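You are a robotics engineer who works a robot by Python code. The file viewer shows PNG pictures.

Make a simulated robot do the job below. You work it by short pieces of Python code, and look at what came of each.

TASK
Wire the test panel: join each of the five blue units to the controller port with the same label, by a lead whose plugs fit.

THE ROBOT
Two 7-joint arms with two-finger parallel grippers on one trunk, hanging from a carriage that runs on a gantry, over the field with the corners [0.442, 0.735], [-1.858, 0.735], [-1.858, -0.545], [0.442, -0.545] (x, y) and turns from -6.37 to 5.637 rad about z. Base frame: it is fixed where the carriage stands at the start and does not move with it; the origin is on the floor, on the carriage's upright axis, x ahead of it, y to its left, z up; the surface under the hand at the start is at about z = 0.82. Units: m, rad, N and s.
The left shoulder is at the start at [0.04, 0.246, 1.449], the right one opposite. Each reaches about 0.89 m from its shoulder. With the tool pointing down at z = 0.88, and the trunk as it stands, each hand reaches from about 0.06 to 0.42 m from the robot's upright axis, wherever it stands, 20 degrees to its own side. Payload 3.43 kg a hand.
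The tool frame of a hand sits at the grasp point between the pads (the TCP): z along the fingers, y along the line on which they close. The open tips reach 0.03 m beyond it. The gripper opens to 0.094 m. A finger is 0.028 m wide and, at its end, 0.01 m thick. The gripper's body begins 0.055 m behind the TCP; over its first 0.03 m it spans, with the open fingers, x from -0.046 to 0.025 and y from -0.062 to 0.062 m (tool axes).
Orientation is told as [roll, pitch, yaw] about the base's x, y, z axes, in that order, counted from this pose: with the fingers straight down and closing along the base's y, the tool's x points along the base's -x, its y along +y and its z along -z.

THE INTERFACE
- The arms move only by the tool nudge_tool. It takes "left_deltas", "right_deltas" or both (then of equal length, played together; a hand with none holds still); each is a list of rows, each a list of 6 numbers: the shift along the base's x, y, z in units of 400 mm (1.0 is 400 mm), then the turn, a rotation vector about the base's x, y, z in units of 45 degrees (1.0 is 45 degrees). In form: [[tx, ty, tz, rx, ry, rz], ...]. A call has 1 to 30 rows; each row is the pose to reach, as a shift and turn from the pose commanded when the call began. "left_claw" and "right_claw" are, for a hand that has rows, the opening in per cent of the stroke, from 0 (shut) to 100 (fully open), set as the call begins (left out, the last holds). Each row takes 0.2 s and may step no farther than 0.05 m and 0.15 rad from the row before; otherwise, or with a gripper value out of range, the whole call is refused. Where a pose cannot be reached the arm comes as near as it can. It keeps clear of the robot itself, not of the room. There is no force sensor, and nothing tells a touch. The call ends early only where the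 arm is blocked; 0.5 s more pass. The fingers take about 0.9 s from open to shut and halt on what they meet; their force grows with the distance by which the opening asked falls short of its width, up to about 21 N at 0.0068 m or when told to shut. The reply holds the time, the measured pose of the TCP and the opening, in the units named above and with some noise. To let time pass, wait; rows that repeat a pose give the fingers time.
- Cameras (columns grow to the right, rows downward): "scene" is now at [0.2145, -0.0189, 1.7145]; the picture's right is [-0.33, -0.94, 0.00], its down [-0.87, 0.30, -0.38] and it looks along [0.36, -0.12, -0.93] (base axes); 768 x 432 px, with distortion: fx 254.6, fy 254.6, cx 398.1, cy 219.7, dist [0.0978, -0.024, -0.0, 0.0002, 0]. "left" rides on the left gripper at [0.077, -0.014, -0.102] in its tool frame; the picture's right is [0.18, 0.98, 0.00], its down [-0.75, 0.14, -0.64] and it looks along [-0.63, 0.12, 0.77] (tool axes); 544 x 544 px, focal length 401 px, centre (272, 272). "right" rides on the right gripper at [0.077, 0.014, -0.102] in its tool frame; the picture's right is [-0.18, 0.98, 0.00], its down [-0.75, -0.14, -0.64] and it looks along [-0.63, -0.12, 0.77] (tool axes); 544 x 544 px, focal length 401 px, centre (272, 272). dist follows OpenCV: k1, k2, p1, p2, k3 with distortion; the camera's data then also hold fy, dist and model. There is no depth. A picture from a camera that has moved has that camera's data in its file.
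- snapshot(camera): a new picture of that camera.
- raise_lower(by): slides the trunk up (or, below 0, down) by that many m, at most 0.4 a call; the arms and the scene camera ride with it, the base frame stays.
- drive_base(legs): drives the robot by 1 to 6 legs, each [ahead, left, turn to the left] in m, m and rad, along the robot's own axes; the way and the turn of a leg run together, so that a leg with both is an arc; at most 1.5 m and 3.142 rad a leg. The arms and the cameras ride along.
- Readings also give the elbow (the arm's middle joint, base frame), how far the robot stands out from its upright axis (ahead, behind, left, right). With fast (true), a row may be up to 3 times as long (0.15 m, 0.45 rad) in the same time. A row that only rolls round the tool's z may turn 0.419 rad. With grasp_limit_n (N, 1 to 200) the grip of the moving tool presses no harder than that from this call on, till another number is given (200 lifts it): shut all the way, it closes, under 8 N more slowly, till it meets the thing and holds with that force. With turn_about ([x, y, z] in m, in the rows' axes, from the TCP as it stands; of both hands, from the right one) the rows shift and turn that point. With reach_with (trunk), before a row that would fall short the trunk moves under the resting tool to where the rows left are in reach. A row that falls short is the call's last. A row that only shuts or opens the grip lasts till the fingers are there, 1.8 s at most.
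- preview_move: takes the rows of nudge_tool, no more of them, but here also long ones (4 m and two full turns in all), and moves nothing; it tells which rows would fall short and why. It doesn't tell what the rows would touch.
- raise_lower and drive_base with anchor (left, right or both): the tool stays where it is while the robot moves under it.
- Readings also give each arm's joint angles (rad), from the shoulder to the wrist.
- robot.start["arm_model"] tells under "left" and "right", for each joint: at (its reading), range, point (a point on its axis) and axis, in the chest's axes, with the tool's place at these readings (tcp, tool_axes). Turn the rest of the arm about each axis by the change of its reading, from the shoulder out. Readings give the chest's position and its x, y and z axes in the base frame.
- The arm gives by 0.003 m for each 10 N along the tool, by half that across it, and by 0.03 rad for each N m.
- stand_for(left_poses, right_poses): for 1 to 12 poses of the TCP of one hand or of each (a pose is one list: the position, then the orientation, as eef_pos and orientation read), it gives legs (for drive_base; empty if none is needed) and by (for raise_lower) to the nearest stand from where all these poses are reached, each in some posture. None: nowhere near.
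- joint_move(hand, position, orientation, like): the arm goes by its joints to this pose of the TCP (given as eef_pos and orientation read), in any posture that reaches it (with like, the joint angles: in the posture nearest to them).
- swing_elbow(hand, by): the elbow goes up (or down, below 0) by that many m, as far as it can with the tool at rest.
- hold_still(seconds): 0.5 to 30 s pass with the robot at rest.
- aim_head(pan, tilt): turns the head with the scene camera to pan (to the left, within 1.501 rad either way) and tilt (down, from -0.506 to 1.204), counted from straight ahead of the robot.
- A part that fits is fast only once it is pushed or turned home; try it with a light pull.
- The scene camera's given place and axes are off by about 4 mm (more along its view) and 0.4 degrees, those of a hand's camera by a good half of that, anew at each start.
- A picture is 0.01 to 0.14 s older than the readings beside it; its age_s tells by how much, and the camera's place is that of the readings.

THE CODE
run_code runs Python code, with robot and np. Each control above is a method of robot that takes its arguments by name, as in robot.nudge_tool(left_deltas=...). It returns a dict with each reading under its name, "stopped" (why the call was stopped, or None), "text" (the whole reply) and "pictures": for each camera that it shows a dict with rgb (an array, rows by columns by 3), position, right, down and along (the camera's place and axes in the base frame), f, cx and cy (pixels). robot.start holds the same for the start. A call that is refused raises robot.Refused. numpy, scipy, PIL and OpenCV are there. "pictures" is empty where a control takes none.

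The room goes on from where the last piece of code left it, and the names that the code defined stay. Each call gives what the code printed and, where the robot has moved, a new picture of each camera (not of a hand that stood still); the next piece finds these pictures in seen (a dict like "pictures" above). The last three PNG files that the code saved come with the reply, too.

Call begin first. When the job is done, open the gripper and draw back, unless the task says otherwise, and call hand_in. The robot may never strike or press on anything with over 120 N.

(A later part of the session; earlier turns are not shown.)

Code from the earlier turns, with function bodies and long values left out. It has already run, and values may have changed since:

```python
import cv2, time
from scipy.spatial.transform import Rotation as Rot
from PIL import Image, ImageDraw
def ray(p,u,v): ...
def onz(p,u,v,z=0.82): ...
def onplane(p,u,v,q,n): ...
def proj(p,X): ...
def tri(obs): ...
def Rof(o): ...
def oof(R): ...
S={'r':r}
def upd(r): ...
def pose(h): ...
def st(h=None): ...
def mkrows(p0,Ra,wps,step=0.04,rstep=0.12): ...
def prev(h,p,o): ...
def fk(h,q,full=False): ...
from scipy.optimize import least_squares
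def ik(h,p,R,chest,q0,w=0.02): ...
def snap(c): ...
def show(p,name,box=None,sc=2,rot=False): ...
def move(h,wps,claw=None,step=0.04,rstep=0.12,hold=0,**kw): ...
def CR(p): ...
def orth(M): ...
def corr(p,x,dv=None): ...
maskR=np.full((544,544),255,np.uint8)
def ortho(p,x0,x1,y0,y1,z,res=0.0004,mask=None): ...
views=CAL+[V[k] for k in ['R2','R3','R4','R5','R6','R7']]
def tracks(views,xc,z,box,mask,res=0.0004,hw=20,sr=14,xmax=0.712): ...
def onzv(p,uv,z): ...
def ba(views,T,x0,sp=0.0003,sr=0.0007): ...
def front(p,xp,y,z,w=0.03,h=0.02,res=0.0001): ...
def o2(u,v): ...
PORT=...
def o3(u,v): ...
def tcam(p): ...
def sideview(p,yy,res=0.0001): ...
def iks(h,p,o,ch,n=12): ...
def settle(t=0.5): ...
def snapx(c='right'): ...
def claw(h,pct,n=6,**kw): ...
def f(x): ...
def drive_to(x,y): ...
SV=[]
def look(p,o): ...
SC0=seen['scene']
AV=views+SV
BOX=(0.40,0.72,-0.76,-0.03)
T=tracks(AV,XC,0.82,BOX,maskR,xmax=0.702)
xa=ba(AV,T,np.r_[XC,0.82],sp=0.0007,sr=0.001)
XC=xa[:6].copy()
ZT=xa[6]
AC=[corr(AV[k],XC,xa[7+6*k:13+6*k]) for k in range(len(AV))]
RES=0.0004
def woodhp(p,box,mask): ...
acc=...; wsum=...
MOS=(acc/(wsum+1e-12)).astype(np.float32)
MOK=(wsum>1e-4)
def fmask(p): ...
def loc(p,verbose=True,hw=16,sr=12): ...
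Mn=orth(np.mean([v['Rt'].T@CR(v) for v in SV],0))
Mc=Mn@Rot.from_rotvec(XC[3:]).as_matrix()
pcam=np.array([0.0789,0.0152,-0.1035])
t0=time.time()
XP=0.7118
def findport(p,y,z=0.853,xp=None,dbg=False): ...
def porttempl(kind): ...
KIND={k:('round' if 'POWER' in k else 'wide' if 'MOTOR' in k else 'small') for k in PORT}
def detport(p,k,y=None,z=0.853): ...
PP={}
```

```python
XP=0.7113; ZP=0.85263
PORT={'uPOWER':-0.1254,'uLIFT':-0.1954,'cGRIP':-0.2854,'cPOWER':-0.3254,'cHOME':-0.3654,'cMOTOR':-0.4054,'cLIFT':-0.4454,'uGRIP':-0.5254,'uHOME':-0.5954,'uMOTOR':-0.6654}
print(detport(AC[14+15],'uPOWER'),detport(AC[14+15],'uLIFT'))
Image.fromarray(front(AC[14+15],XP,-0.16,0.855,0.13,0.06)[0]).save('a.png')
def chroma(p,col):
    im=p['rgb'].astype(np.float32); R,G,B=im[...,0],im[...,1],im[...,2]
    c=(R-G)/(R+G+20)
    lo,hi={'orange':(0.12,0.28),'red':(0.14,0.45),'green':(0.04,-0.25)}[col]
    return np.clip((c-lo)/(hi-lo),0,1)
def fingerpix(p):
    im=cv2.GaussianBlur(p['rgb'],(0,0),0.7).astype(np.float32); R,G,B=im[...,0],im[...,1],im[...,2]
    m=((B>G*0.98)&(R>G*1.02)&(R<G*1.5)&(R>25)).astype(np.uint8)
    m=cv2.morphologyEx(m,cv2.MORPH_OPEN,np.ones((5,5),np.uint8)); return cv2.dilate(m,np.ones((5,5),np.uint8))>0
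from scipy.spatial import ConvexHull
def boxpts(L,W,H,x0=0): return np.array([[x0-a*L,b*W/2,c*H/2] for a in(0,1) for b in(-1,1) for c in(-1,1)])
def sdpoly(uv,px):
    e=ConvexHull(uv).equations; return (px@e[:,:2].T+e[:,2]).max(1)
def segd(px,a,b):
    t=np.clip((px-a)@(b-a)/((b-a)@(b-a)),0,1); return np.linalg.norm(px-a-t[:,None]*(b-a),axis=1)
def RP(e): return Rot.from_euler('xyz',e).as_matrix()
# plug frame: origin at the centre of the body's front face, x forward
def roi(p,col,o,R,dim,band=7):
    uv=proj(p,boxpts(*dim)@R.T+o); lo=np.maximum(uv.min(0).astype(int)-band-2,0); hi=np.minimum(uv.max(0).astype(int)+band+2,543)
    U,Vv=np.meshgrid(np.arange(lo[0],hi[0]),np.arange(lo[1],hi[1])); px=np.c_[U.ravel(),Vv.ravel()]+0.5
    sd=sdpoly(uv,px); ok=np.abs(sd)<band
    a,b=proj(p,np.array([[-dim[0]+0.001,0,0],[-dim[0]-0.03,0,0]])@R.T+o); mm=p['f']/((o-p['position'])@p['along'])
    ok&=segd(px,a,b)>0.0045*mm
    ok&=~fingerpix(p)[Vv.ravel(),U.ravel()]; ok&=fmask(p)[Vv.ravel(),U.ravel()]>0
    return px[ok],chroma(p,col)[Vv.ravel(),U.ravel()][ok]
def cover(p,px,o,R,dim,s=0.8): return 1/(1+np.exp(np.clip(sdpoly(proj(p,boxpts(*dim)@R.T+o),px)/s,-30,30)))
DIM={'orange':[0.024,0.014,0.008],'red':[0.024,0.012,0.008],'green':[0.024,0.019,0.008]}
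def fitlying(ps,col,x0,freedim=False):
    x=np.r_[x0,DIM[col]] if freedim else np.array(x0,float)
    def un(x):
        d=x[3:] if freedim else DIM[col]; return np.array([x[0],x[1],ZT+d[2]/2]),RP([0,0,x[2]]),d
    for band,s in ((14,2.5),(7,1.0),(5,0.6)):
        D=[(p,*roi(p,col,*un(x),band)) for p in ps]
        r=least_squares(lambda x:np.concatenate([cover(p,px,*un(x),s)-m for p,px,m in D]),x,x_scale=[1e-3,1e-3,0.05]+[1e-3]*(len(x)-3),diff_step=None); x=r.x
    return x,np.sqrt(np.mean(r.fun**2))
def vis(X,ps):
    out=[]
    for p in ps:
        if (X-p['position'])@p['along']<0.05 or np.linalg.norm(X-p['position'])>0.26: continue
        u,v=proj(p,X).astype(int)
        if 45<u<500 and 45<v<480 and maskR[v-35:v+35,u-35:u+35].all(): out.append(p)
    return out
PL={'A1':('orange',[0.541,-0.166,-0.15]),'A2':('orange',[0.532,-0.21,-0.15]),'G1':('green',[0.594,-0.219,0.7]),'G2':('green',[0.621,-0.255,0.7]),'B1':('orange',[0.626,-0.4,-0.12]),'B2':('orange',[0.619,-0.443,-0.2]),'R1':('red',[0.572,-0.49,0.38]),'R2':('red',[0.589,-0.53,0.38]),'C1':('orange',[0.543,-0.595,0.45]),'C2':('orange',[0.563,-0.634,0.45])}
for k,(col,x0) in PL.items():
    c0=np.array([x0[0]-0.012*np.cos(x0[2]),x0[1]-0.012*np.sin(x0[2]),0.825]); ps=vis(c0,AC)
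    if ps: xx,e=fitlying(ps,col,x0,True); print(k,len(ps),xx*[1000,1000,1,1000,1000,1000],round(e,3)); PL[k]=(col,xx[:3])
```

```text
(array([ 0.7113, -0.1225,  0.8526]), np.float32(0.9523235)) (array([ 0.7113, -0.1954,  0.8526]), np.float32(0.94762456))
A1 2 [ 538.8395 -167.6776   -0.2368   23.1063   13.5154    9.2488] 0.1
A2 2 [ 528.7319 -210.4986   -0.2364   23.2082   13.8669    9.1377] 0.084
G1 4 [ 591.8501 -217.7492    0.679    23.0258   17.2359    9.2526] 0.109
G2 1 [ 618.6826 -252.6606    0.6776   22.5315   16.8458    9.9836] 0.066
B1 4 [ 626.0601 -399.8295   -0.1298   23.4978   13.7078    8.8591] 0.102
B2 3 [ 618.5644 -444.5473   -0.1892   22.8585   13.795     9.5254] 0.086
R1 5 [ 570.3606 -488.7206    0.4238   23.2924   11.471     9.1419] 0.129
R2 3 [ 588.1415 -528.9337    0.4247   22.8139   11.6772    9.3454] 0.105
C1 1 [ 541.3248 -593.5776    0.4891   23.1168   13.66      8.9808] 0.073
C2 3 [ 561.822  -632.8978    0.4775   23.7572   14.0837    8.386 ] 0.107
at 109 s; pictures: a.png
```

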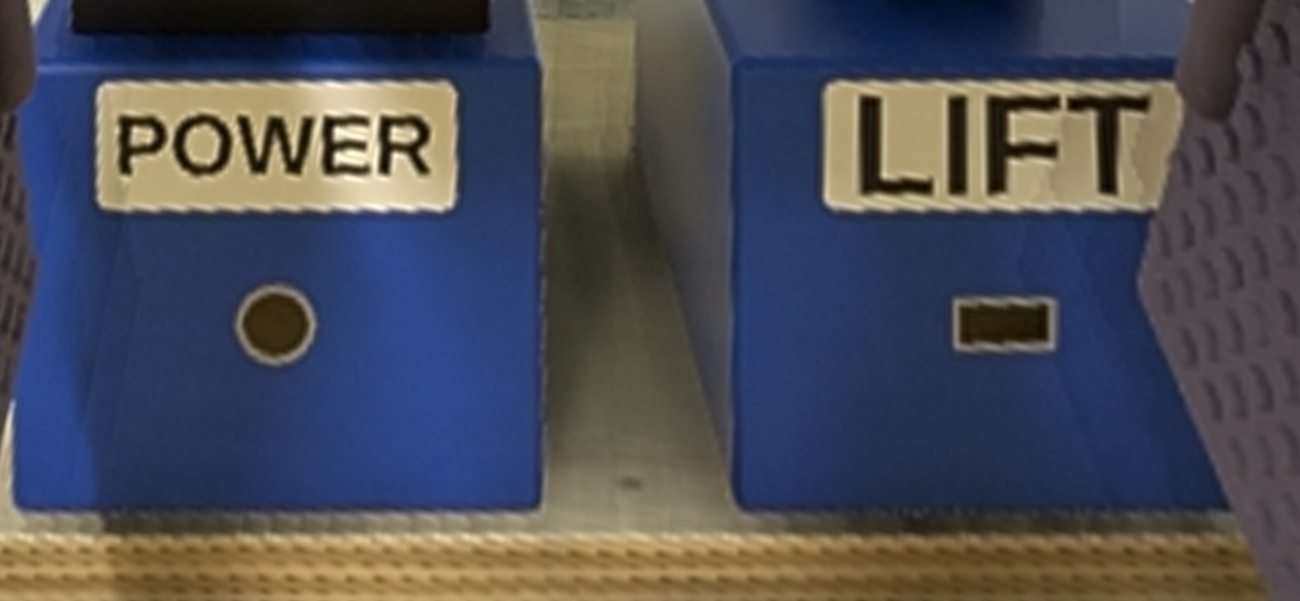

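```python
PORT['uPOWER']=-0.1225
DIM={'orange':[0.0232,0.0137,0.0093],'red':[0.0232,0.0115,0.0093],'green':[0.0230,0.0172,0.0093]}
TIP={'orange':[0.008,0.008,0.003],'red':[0.009,0.0055,0.0055],'green':[0.008,0.013,0.003]}
EDG=[(a,b) for a in range(8) for b in range(a+1,8) if bin(a^b).count('1')==1]
def overlay(p,items,c,hw=45,sc=6,raw=False,pts=()):
    u,v=proj(p,c); u0,v0=int(u-hw),int(v-hw)
    im=Image.fromarray(p['rgb']).crop((u0,v0,u0+2*hw,v0+2*hw)).resize((2*hw*sc,2*hw*sc),Image.BICUBIC); d=ImageDraw.Draw(im)
    if not raw:
        for P8,colr in items:
            uv=(proj(p,P8)-[u0,v0])*sc
            for a,b in EDG: d.line([tuple(uv[a]),tuple(uv[b])],fill=colr,width=1)
        for X in pts:
            a,b=(proj(p,X)-[u0,v0])*sc; d.line([(a-6,b),(a+6,b)],fill=(0,255,0)); d.line([(a,b-6),(a,b+6)],fill=(0,255,0))
    return np.array(im.rotate(180))
def plugitems(col,o,R): return [(boxpts(*DIM[col])@R.T+o,(0,255,255)),(boxpts(*TIP[col],x0=TIP[col][0])@R.T+o,(255,0,255))]
rows=[]
for k in ['B2','G1','R1']:
    col,xx=PL[k]; c0=np.array([xx[0],xx[1],0.825]); ps=vis(c0,AC); xx,e=fitlying(ps,col,xx); PL[k]=(col,xx)
    o=np.array([xx[0],xx[1],ZT+DIM[col][2]/2]); R=RP([0,0,xx[2]])
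    ps=sorted(ps,key=lambda p:((o-p['position'])@R[:,1]))
    rows.append(np.hstack([overlay(p,plugitems(col,o,R),o-R[:,0]*0.004,hw=35) for p in (ps[0],ps[len(ps)//2],ps[-1])]))
Image.fromarray(np.vstack(rows)).save('a.png')
```

```text
at 109 s; pictures: a.png
```

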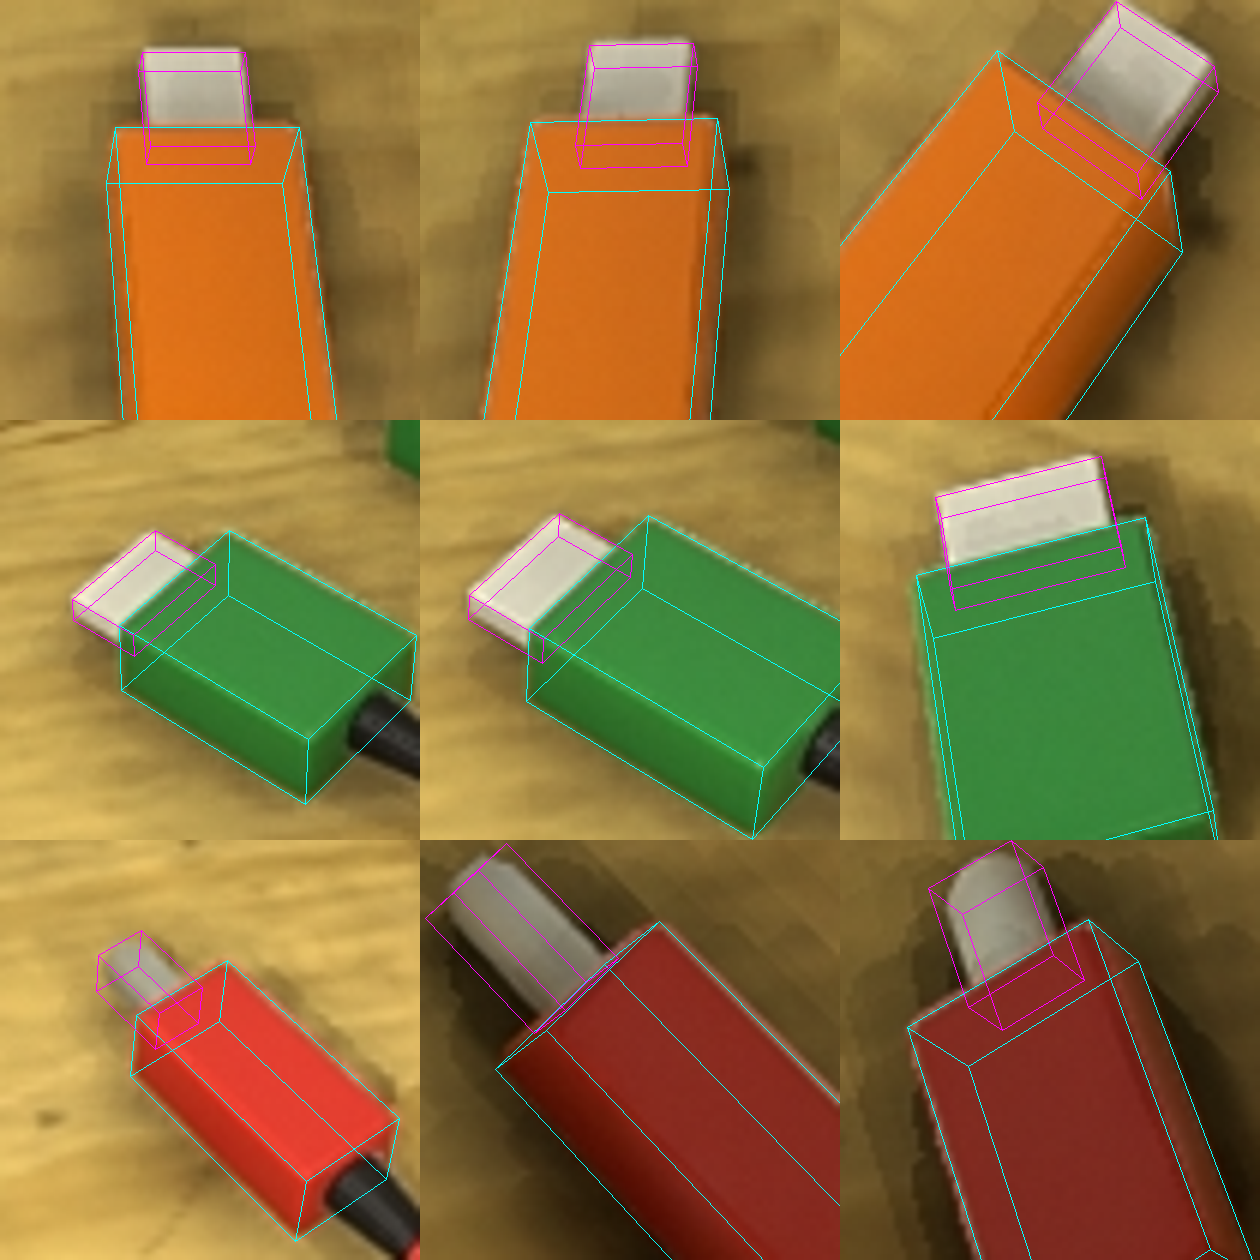

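```python
move('right',[([0.56,-0.24,0.97],[0,-0.15,0])]); settle()
drive_to(0.14,-0.47); st('right')
print(prev('right',[0.41,-0.59,0.92],[0,-0.15,0.42]))
c=look([0.41,-0.59,0.92],[0,-0.15,0.42]); st('right')
def topview(p,box,z,res=0.0002,name='a.png',grid=0.02):
    im,m,xs,ys=ortho(p,*box,z,res); im=im.copy()
    for x in np.arange(np.ceil(box[0]/grid)*grid,box[1],grid):
        i=int(round((box[1]-x)/res)); cv2.line(im,(0,i),(12,i),(0,255,255),1); cv2.putText(im,'%.2f'%x,(14,i+4),0,0.4,(0,255,255),1)
    for y in np.arange(np.ceil(box[2]/grid)*grid,box[3],grid):
        j=int(round((box[3]-y)/res)); cv2.line(im,(j,0),(j,12),(0,255,255),1); cv2.putText(im,'%.2f'%y,(j-18,24),0,0.4,(0,255,255),1)
    Image.fromarray(im).save(name)
topview(corr(c,XC),(0.30,0.48,-0.72,-0.50),ZT+0.002)
```

```text
right [0.4337, -0.5931, 0.9693] [0.0, -0.149, 0.0] gap 0.0941 q [-0.321, 0.258, -0.482, 2.199, -0.087, -1.67, 0.639] el [0.1044, -0.7867, 1.1073]
t 113.2 base [0.1407, -0.4703, 0.009] chest [0.1394, -0.4702, 1.4301]
every row is in reach
right [0.4088, -0.5891, 0.9187] [-0.001, -0.146, 0.419] gap 0.0941 q [-0.419, 0.236, -0.415, 2.114, -0.239, -1.489, 0.305] el [0.0739, -0.7825, 1.1154]
t 114.9 base [0.1407, -0.4703, 0.009] chest [0.1394, -0.4702, 1.4301]
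at 115 s; pictures: scene, right, left, a.png
```

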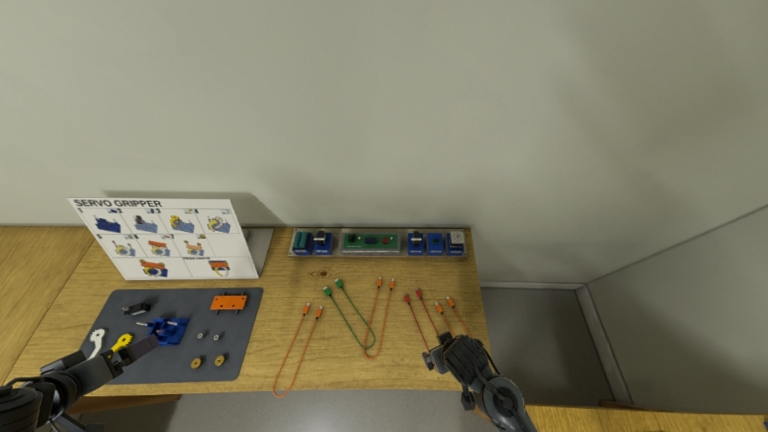

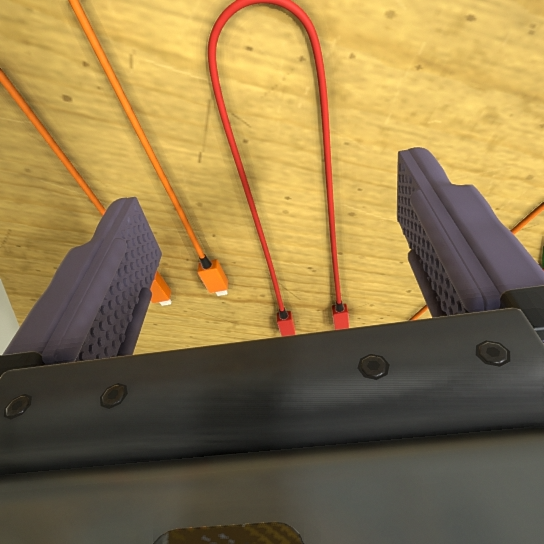

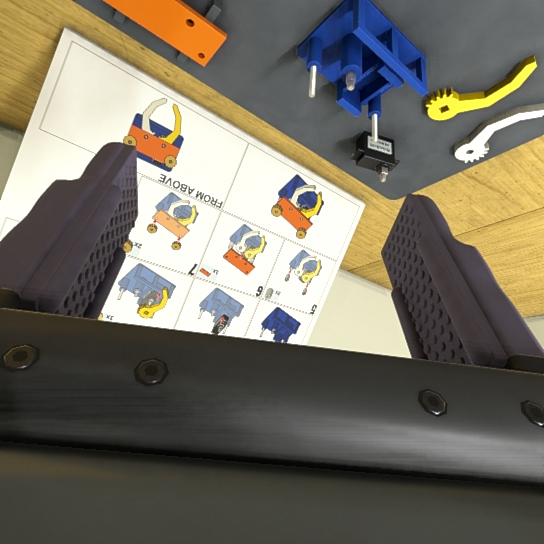

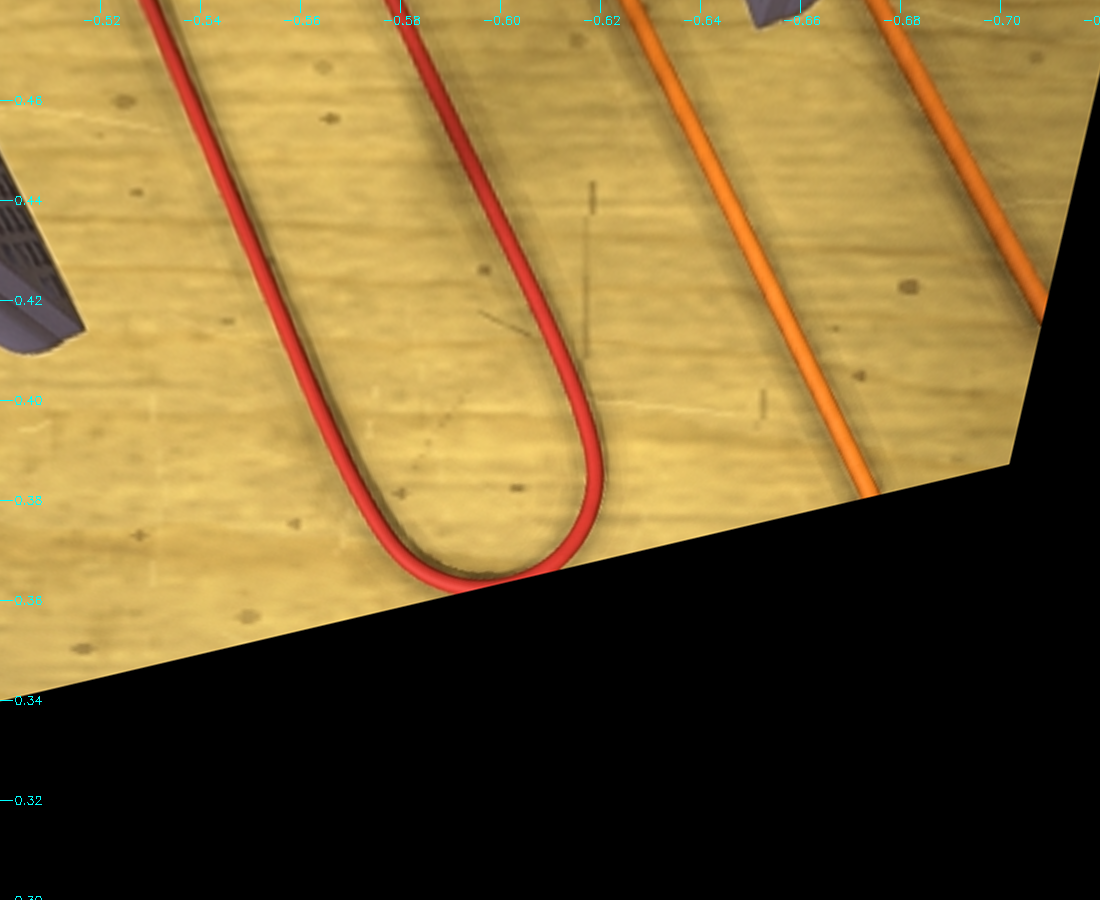

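```python
def goto(p,o,tol=0.0012,n=2,**kw):
    for i in range(n):
        move('right',[(p,o)],**kw); settle()
        pp,R=pose('right'); Rg=Rof(o) if np.size(o)==3 else o
        if np.linalg.norm(pp-p)<tol and np.linalg.norm(Rot.from_matrix(R@Rg.T).as_rotvec())<0.008: break
        kw.pop('claw',None)
print(prev('right',[0.366,-0.603,0.90],[0,0,-1.15]))
goto([0.366,-0.603,0.90],[0,0,-1.15],claw=28); st('right')
print(prev('right',[0.266,-0.648,0.855],[0,0,-1.15]))
goto([0.366,-0.603,0.865],[0,0,-1.15]); st('right')
```

```text
every row is in reach
right [0.3662, -0.6035, 0.9008] [-0.004, 0.005, -1.148] gap 0.0265 q [-0.41, 0.319, -0.63, 2.091, 0.463, -1.58, 1.393] el [0.0742, -0.8058, 1.1226]
t 119.8 base [0.1407, -0.4703, 0.009] chest [0.1394, -0.4702, 1.4301]
every row is in reach
right [0.3658, -0.6048, 0.8664] [0.005, 0.002, -1.149] gap 0.0265 q [-0.443, 0.251, -0.574, 1.988, 0.449, -1.471, 1.332] el [0.0643, -0.7878, 1.1189]
t 122.5 base [0.1407, -0.4703, 0.009] chest [0.1394, -0.4702, 1.4301]
at 123 s; pictures: scene, right
```

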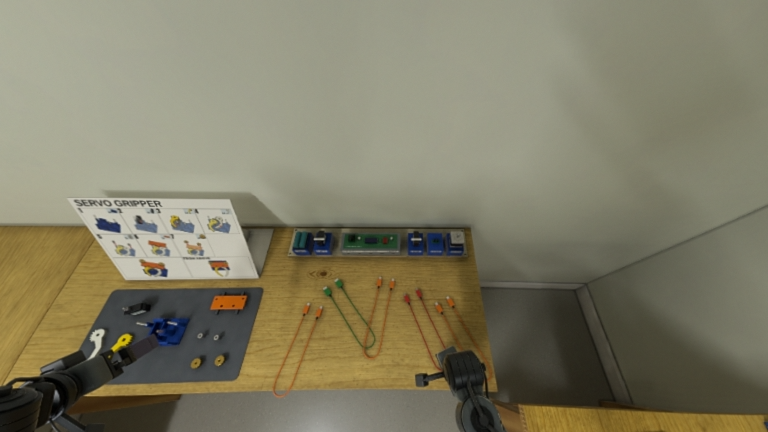

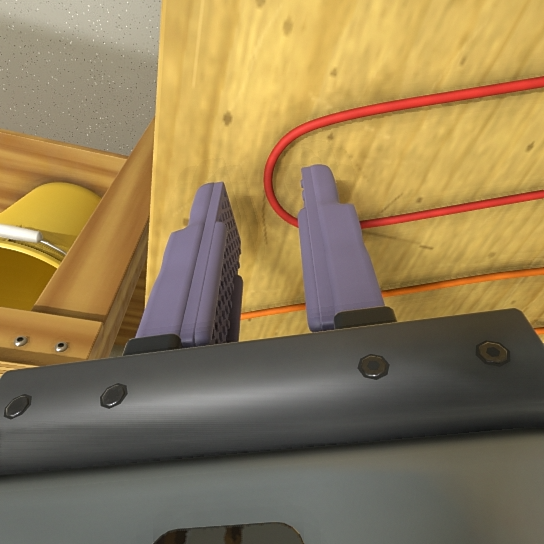

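```python
goto([0.366,-0.603,0.8503],[0,0,-1.15],step=0.01); st('right')
claw('right',2,grasp_limit_n=6); settle(); st('right'); show(snapx(),'a.png',(150,80,400,330),3)
move('right',[([0.366,-0.603,0.856],[0,0,-1.15]),([0.32,-0.622,0.856],[0,0,-1.15])],step=0.01); settle(); st('right')
```

```text
right [0.366, -0.6011, 0.8502] [0.0, -0.004, -1.155] gap 0.0267 q [-0.433, 0.229, -0.571, 1.932, 0.445, -1.436, 1.33] el [0.0669, -0.7794, 1.1125]
t 124.9 base [0.1407, -0.4703, 0.009] chest [0.1394, -0.4702, 1.4301]
right [0.3661, -0.6011, 0.8502] [0.0, -0.004, -1.155] gap 0.0032 q [-0.433, 0.229, -0.571, 1.932, 0.445, -1.436, 1.33] el [0.0669, -0.7794, 1.1125]
t 128.1 base [0.1407, -0.4703, 0.009] chest [0.1394, -0.4702, 1.4301]
right [0.3207, -0.6229, 0.8555] [0.003, 0.003, -1.146] gap 0.0032 q [-0.59, 0.265, -0.52, 2.032, 0.445, -1.374, 1.292] el [0.0219, -0.7949, 1.1407]
t 130.2 base [0.1407, -0.4703, 0.009] chest [0.1394, -0.4702, 1.4301]
at 130 s; pictures: scene, right, a.png
```

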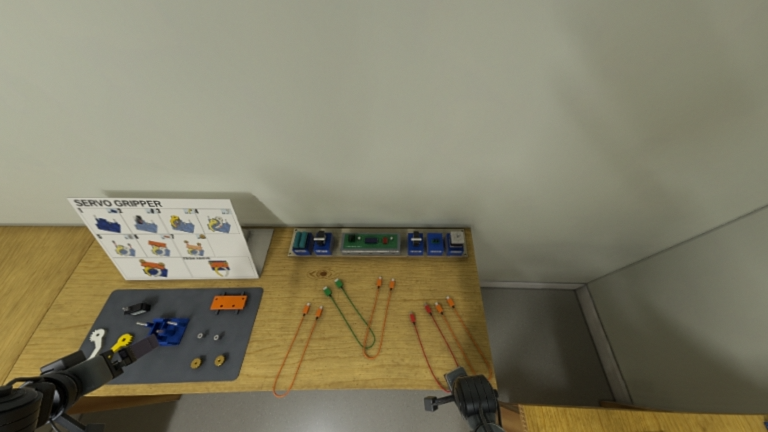

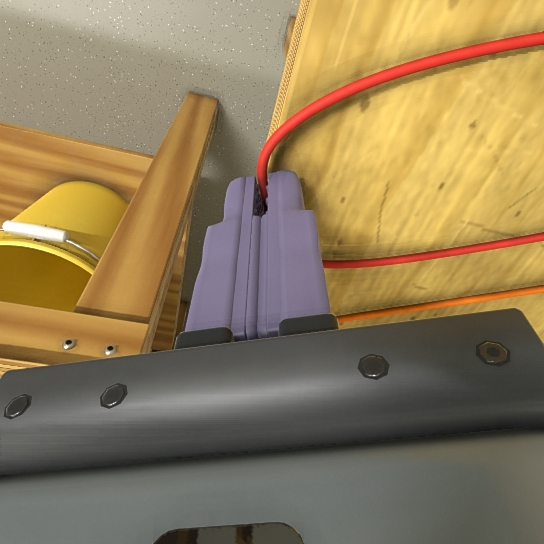

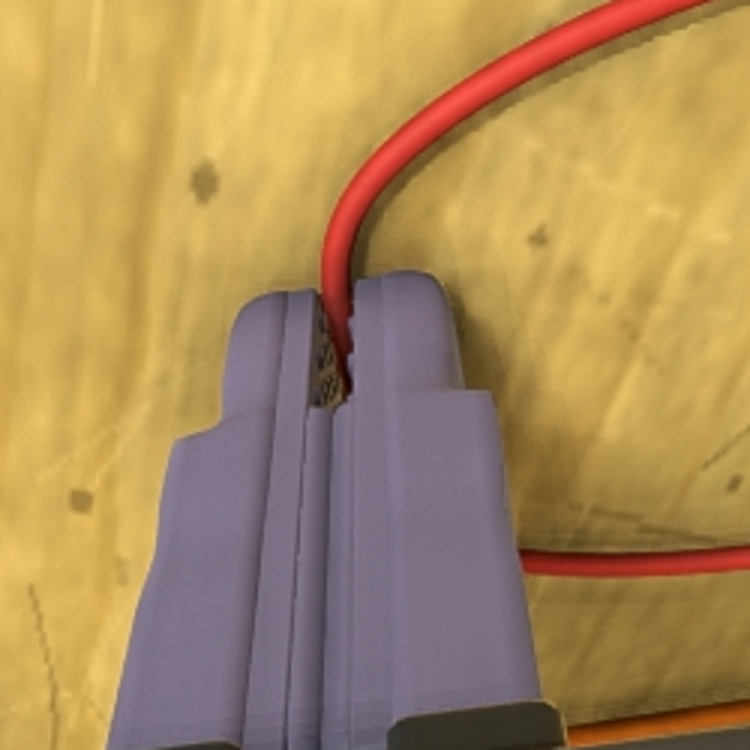

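```python
move('right',[([0.268,-0.622,0.853],[0,0,-1.15])],step=0.01); settle()
claw('right',25,grasp_limit_n=200); 
move('right',[([0.268,-0.622,0.90],[0,0,-1.15])],step=0.02); settle(); show(snapx(),'a.png',None,1)
move('right',[([0.36,-0.58,0.94],[0,-0.1,-0.6]),([0.47,-0.55,0.96],[0,-0.15,0])]); settle(); st('right')
```

```text
right [0.4696, -0.5489, 0.9597] [0.006, -0.144, -0.006] gap 0.0234 q [-0.127, 0.236, -0.658, 2.049, 0.133, -1.689, 0.576] el [0.167, -0.7741, 1.0951]
t 138.8 base [0.1407, -0.4703, 0.009] chest [0.1394, -0.4702, 1.4298]
at 139 s; pictures: scene, right, a.png
```

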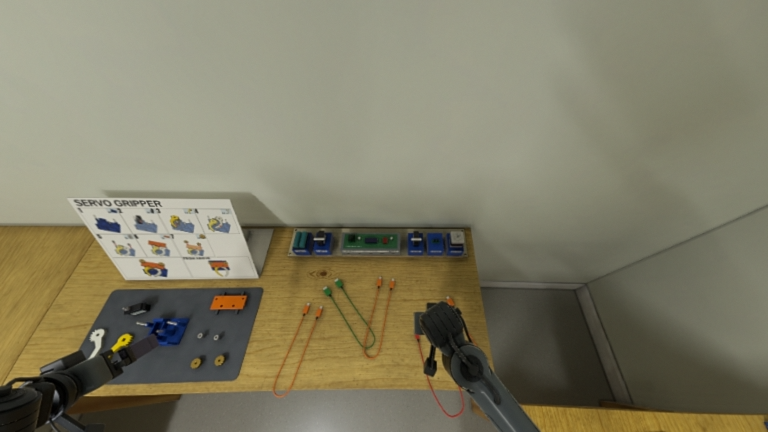

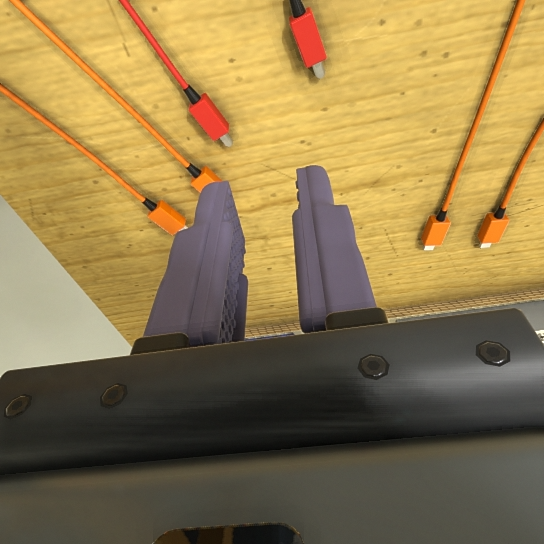

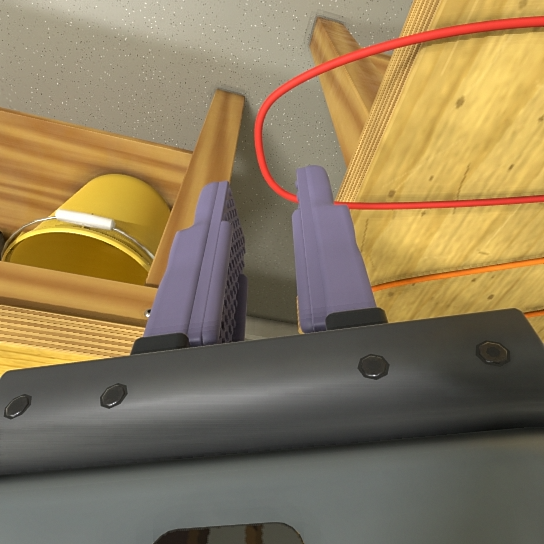

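```python
PITCH=-0.1; AHEAD=0.020; GZ=ZT+0.031
def rel(dp,dr=(0,0,0),step=0.01,rstep=0.08,cl=None,**kw):
    dp=np.array(dp,float);dr=np.array(dr,float)
    n=max(1,int(np.ceil(max(np.linalg.norm(dp)/step,np.linalg.norm(dr)/rstep))))
    rows=[[float(v) for v in np.r_[dp*i/n/0.4,dr*i/n/(np.pi/4)]] for i in range(1,n+1)]
    a=dict(right_deltas=rows,**kw)
    if cl is not None: a['right_claw']=cl
    r=upd(robot.nudge_tool(**a))
    odd=[l for l in r['text'].split('\n') if 'row' in l or 'block' in l or 'reach' in l]
    if odd: print('ODD',odd)
    settle(); return r
def see(verbose=True):
    p=snapx(); q=loc(p,verbose); q['gap']=S['r']['right_finger_gap']
    if 'pF' not in q: q['RF']=orth(CR(q))@Mc.T; q['pF']=q['position']-q['RF']@pcam
    S['q']=q; return q
def rv(Ra,Rb): return Rot.from_matrix(Ra@Rb.T).as_rotvec()
def grasp_pose(xx):
    d=np.array([np.cos(xx[2]),np.sin(xx[2]),0]); return np.array([xx[0],xx[1],GZ])-AHEAD*d,Rof([0,PITCH,xx[2]])
def lying(col,xx): return np.array([xx[0],xx[1],ZT+DIM[col][2]/2]),RP([0,0,xx[2]])
def hover(k,h=0.03,cl=36):
    col,xx=PL[k]; g,R=grasp_pose(xx)
    move('right',[(g+[0,0,h+0.03],R),(g+[0,0,h],R)],claw=cl); settle()
    return refit(k)
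def refit(k,name='a.png'):
    col,xx=PL[k]; q=see(); x2,e=fitlying([q],col,xx); PL[k]=(col,x2); g,R=grasp_pose(x2)
    print(k,'fit',x2,'moved',(x2-xx).round(4),'rms %.3f'%e,'to go',(g-q['pF'])*1000,rv(R,q['RF']))
    o,Rp=lying(col,x2); Image.fromarray(overlay(q,plugitems(col,o,Rp),o-0.008*Rp[:,0],hw=75,sc=5)).save(name); return q
move('right',[([0.46,-0.52,0.97],[0,-0.15,0])]); settle()
drive_to(0.28,-0.22); st('right')
q=hover('B1'); st('right')
```

```text
right [0.5994, -0.2717, 0.9706] [-0.002, -0.153, 0.007] gap 0.0234 q [-0.063, 0.251, -0.78, 2.053, 0.131, -1.726, 0.688] el [0.3229, -0.5297, 1.0967]
t 142.6 base [0.2794, -0.2174, 0.015] chest [0.2792, -0.2205, 1.4301]
loc n 315 med 0.03 mm d [ 0.4   0.37 -0.37 -0.13  0.44  0.76]
B1 fit [ 0.6259 -0.3997 -0.1114] moved [-0.0002  0.0001  0.0184] rms 0.120 to go [  0.504    0.3284 -30.0376] [-0.0016 -0.0026  0.017 ]
right [0.6065, -0.3964, 0.8824] [0.001, -0.098, -0.128] gap 0.0344 q [-0.323, 0.141, -0.305, 1.922, 0.147, -1.484, 0.328] el [0.2434, -0.5065, 1.1029]
t 145.2 base [0.2794, -0.2174, 0.015] chest [0.2792, -0.2205, 1.4301]
at 145 s; pictures: scene, right, left, a.png
```

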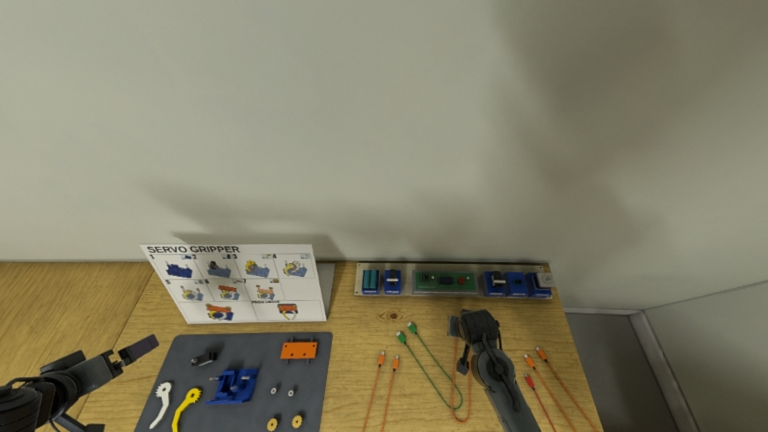

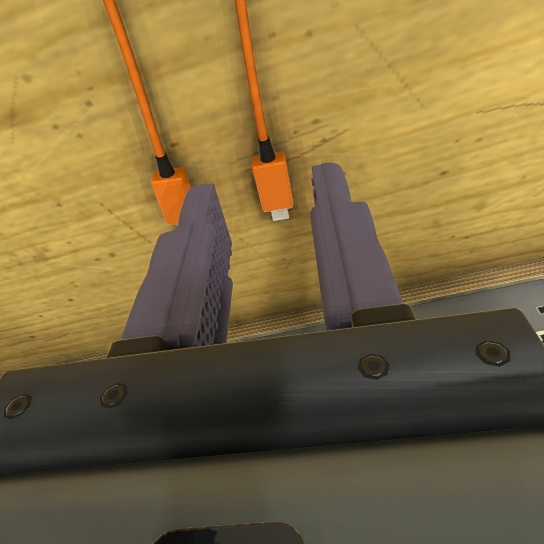

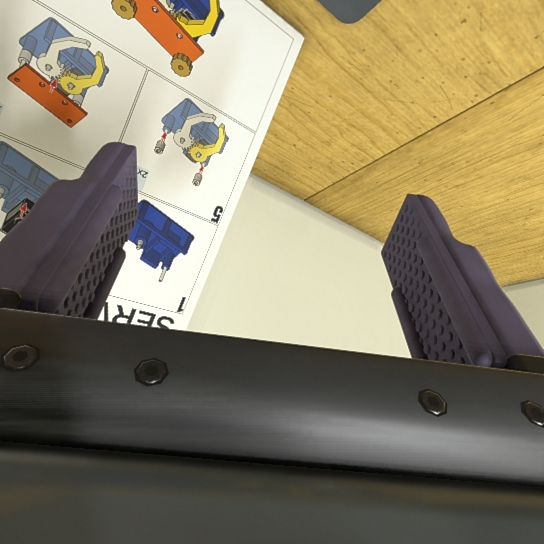

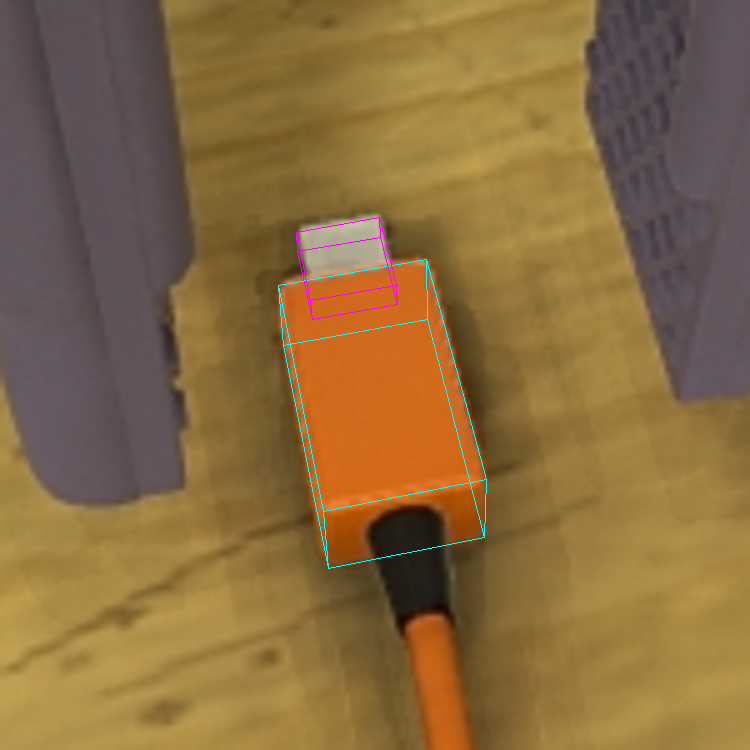

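```python
def descend(k):
    q=S['q']; g,R=grasp_pose(PL[k][1]); rel(g+[0,0,0.004]-q['pF'],rv(R,q['RF']))
    q=refit(k); g,R=grasp_pose(PL[k][1]); rel(g-q['pF'],rv(R,q['RF']),step=0.003)
    return refit(k)
q=descend('B1'); Qpre=q
claw('right',0,n=8,grasp_limit_n=200); settle(); st('right')
q=see(); col,xx=PL['B1']; o,Rp=lying(col,xx)
print(q['pF']-Qpre['pF'])
Image.fromarray(overlay(q,plugitems(col,o,Rp),o-0.008*Rp[:,0],hw=75,sc=5)).save('b.png')
```

```text
loc n 227 med 0.03 mm d [ 0.28 -0.05 -0.13  1.66  0.7  -0.39]
B1 fit [ 0.626  -0.3992 -0.0861] moved [0.0001 0.0005 0.0253] rms 0.180 to go [ 1.1513  1.4846 -3.7728] [-0.0012  0.0031  0.0279]
loc n 214 med 0.03 mm d [-0.13  0.36  0.79 -0.51  0.42 -1.93]
B1 fit [ 0.626  -0.3993 -0.0932] moved [-0.     -0.0002 -0.0071] rms 0.162 to go [-0.8988 -0.3703 -0.2995] [-0.0011  0.0031 -0.0029]
right [0.6085, -0.3974, 0.8511] [0.0, -0.103, -0.083] gap 0.0132 q [-0.318, 0.12, -0.29, 1.831, 0.113, -1.396, 0.293] el [0.2443, -0.4999, 1.1004]
t 150.7 base [0.2794, -0.2174, 0.015] chest [0.2792, -0.2205, 1.4301]
loc n 240 med 0.03 mm d [-0.74  1.08  0.02  0.48  0.89  0.33]
[-0.     -0.     -0.0001]
at 151 s; pictures: scene, right, a.png, b.png
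```

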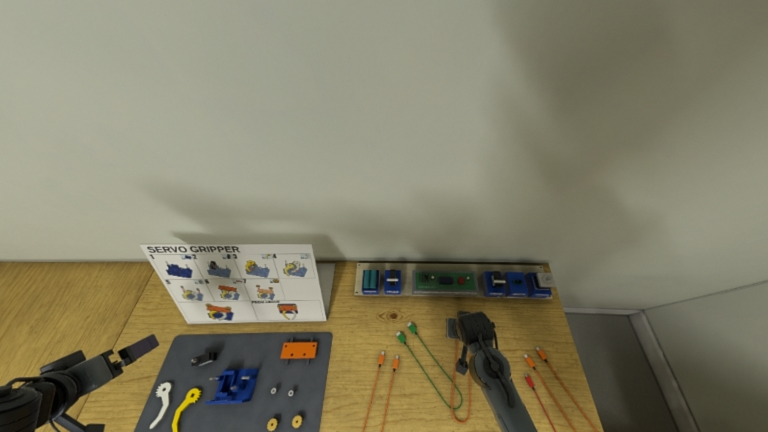

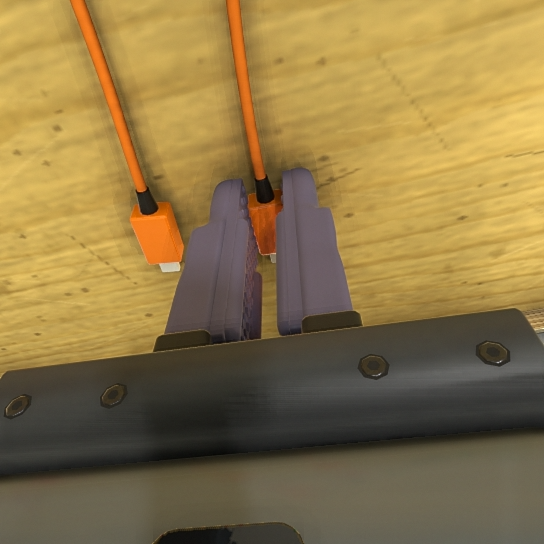

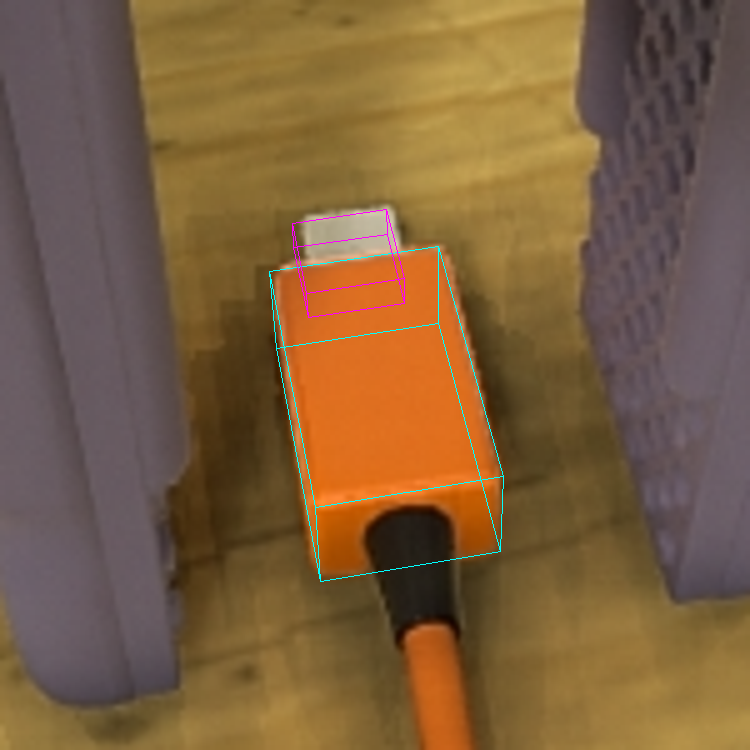

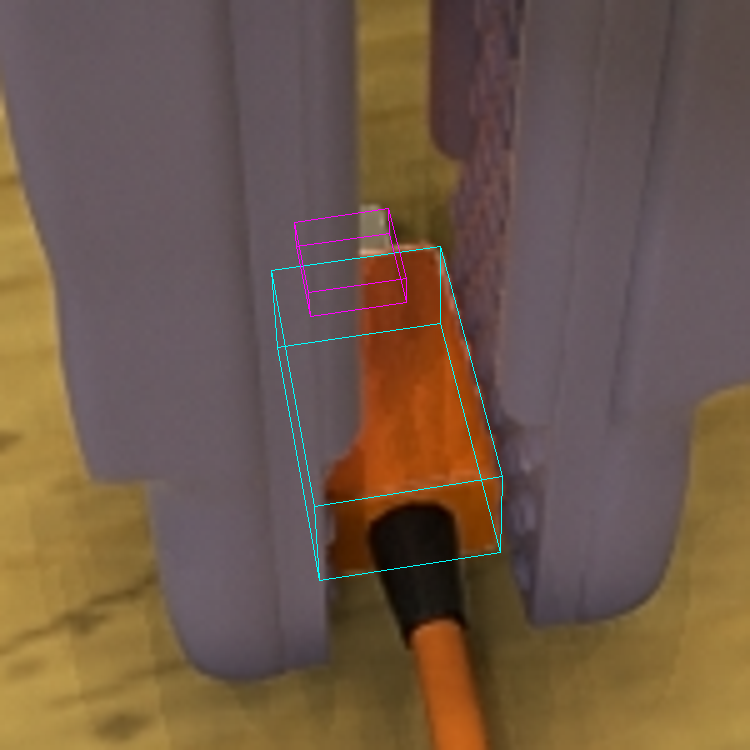

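```python
def chroma(p,col):
    im=p['rgb'].astype(np.float32); R,G,B=im[...,0],im[...,1],im[...,2]
    c=(R-G)/(R+G+20)
    lo,hi={'orange':(0.17,0.28),'red':(0.2,0.45),'green':(0.02,-0.25)}[col]
    return np.clip((c-lo)/(hi-lo),0,1)
x2,e=fitlying([Qpre],'orange',PL['B1'][1]); print(x2,e)
H={}
def sethold(k,q):
    col,xx=PL[k]; o,Rp=lying(col,xx); oF=q['RF'].T@(o-q['pF']); RpF=q['RF'].T@RP([0,0,oof(q['RF'])[2]])
    print('in hand',oF*1000); oF[1]=H.get('y0',0.0)
    H.update(col=col,oF=oF,RF=RpF,img=q['rgb'].copy())
def held(q): return q['pF']+q['RF']@H['oF'],q['RF']@H['RF']
PL['B1']=('orange',x2); sethold('B1',q); Qg=q
rel([0,0,0.04],step=0.01); q=see()
def handview(q,hw=45,sc=7,raw=False,pts=()):
    o,Rp=held(q); return overlay(q,plugitems(H['col'],o,Rp),o-0.006*Rp[:,0],hw=hw,sc=sc,raw=raw,pts=pts)
Image.fromarray(np.hstack([handview(Qg),handview(q)])).save('a.png'); st('right')
```

```text
[ 0.6259 -0.3995 -0.1045] 0.14687638239407874
in hand [-16.2664  -0.8277  28.4135]
loc n 339 med 0.03 mm d [ 0.49 -0.09  1.45 -0.15  0.16 -0.77]
right [0.6067, -0.3983, 0.8917] [0.0, -0.103, -0.083] gap 0.0132 q [-0.328, 0.14, -0.293, 1.955, 0.12, -1.506, 0.295] el [0.2385, -0.5052, 1.1001]
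t 152.4 base [0.2794, -0.2174, 0.015] chest [0.2792, -0.2205, 1.4301]
at 152 s; pictures: scene, right, a.png
```

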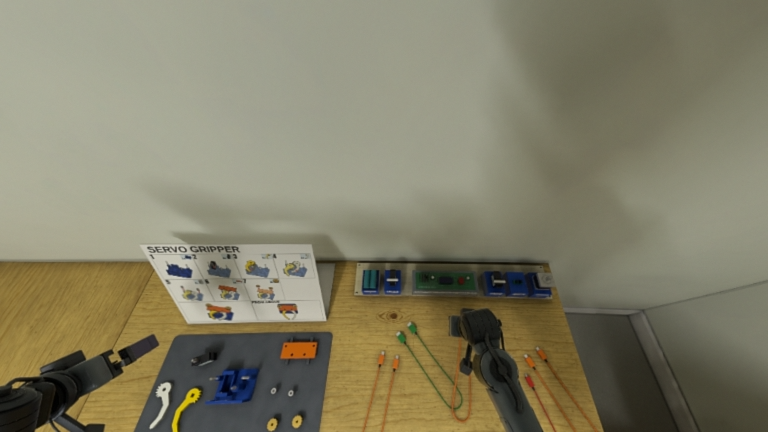

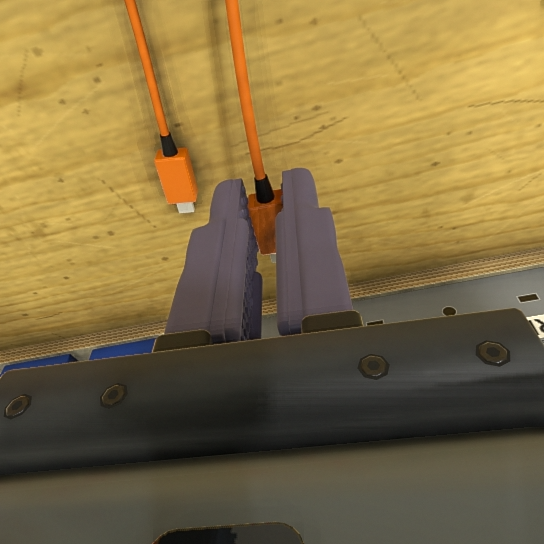

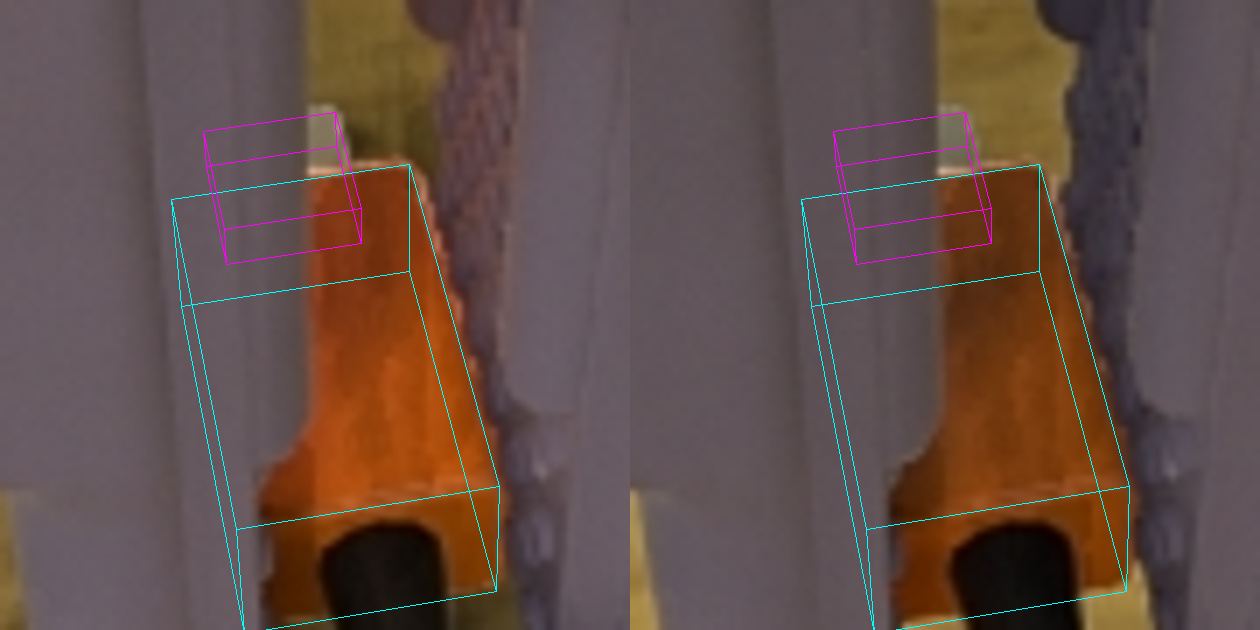

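```python
H['y0']=-0.0004; H['oF'][1]=H['y0']
def target(port,d,dy=0,dz=0):
    # d: tip's distance before the face (negative = inside)
    o=np.array([XP-TIP[H['col']][0]-d,PORT[port]+dy,ZP+dz]); RF=H['RF'].T
    return o-RF@H['oF'],RF
def portpts(port):
    w={'small':0.0045,'wide':0.007,'round':0.00325}[KIND[port]]; h=0.00325 if KIND[port]=='round' else 0.002
    return [np.array([XP,PORT[port]+a*w,ZP+b*h]) for a in(-1,1) for b in(-1,1)]
def report(port,q):
    o,Rp=held(q); t=o+Rp[:,0]*TIP[H['col']][0]
    e=(t-[XP,PORT[port],ZP])*1000
    print('tip-port mm',e.round(2),'rot',Rot.from_matrix(Rp).as_rotvec().round(3),'gap',q['gap']); return e
def align(port,d,n=4,tol=0.00025,dy=0,dz=0):
    q=S['q']
    for i in range(n):
        p,R=target(port,d,dy,dz); o,Rp=held(q); r=rv(R,q['RF'])
        tipnow=o+Rp[:,0]*TIP[H['col']][0]; e=np.array([XP-d,PORT[port]+dy,ZP+dz])-tipnow
        if np.abs(e[1:]).max()<tol and abs(e[0])<0.001 and np.linalg.norm(r)<0.015: break
        if np.linalg.norm(r)<0.008: rel(e,step=0.005)
        else: rel(p-q['pF'],r,step=0.005)
        q=see(False); report(port,q)
    return q
p,R=target('cGRIP',0.008)
move('right',[(p+[-0.012,0,0.015],R),(p,R)],step=0.02); settle(); q=see(); report('cGRIP',q)
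q=align('cGRIP',0.005)
Image.fromarray(np.hstack([handview(q,raw=True),handview(q,pts=portpts('cGRIP'))])).save('a.png'); st('right')
```

```text
loc n 153 med 0.03 mm d [ 0.73 -0.67 -0.33 -0.05  0.34  0.5 ]
tip-port mm [-7.56  1.24  0.91] rot [-0.003  0.006 -0.005] gap 0.0132
tip-port mm [-5.73  0.58 -0.51] rot [-0.002 -0.003  0.004] gap 0.0132
tip-port mm [-4.68  0.59 -0.55] rot [-0.002 -0.003  0.004] gap 0.0132
tip-port mm [-4.73 -0.42  0.37] rot [-0.003 -0.003  0.003] gap 0.0132
tip-port mm [-4.7  -0.41 -0.67] rot [-0.003 -0.003  0.003] gap 0.0132
right [0.6794, -0.2851, 0.8787] [-0.001, -0.107, 0.003] gap 0.0132 q [0.0, 0.058, -0.557, 1.621, 0.141, -1.503, 0.426] el [0.3491, -0.468, 1.0886]
t 158.8 base [0.2794, -0.2174, 0.015] chest [0.2792, -0.2205, 1.4301]
at 159 s; pictures: scene, right, a.png
```

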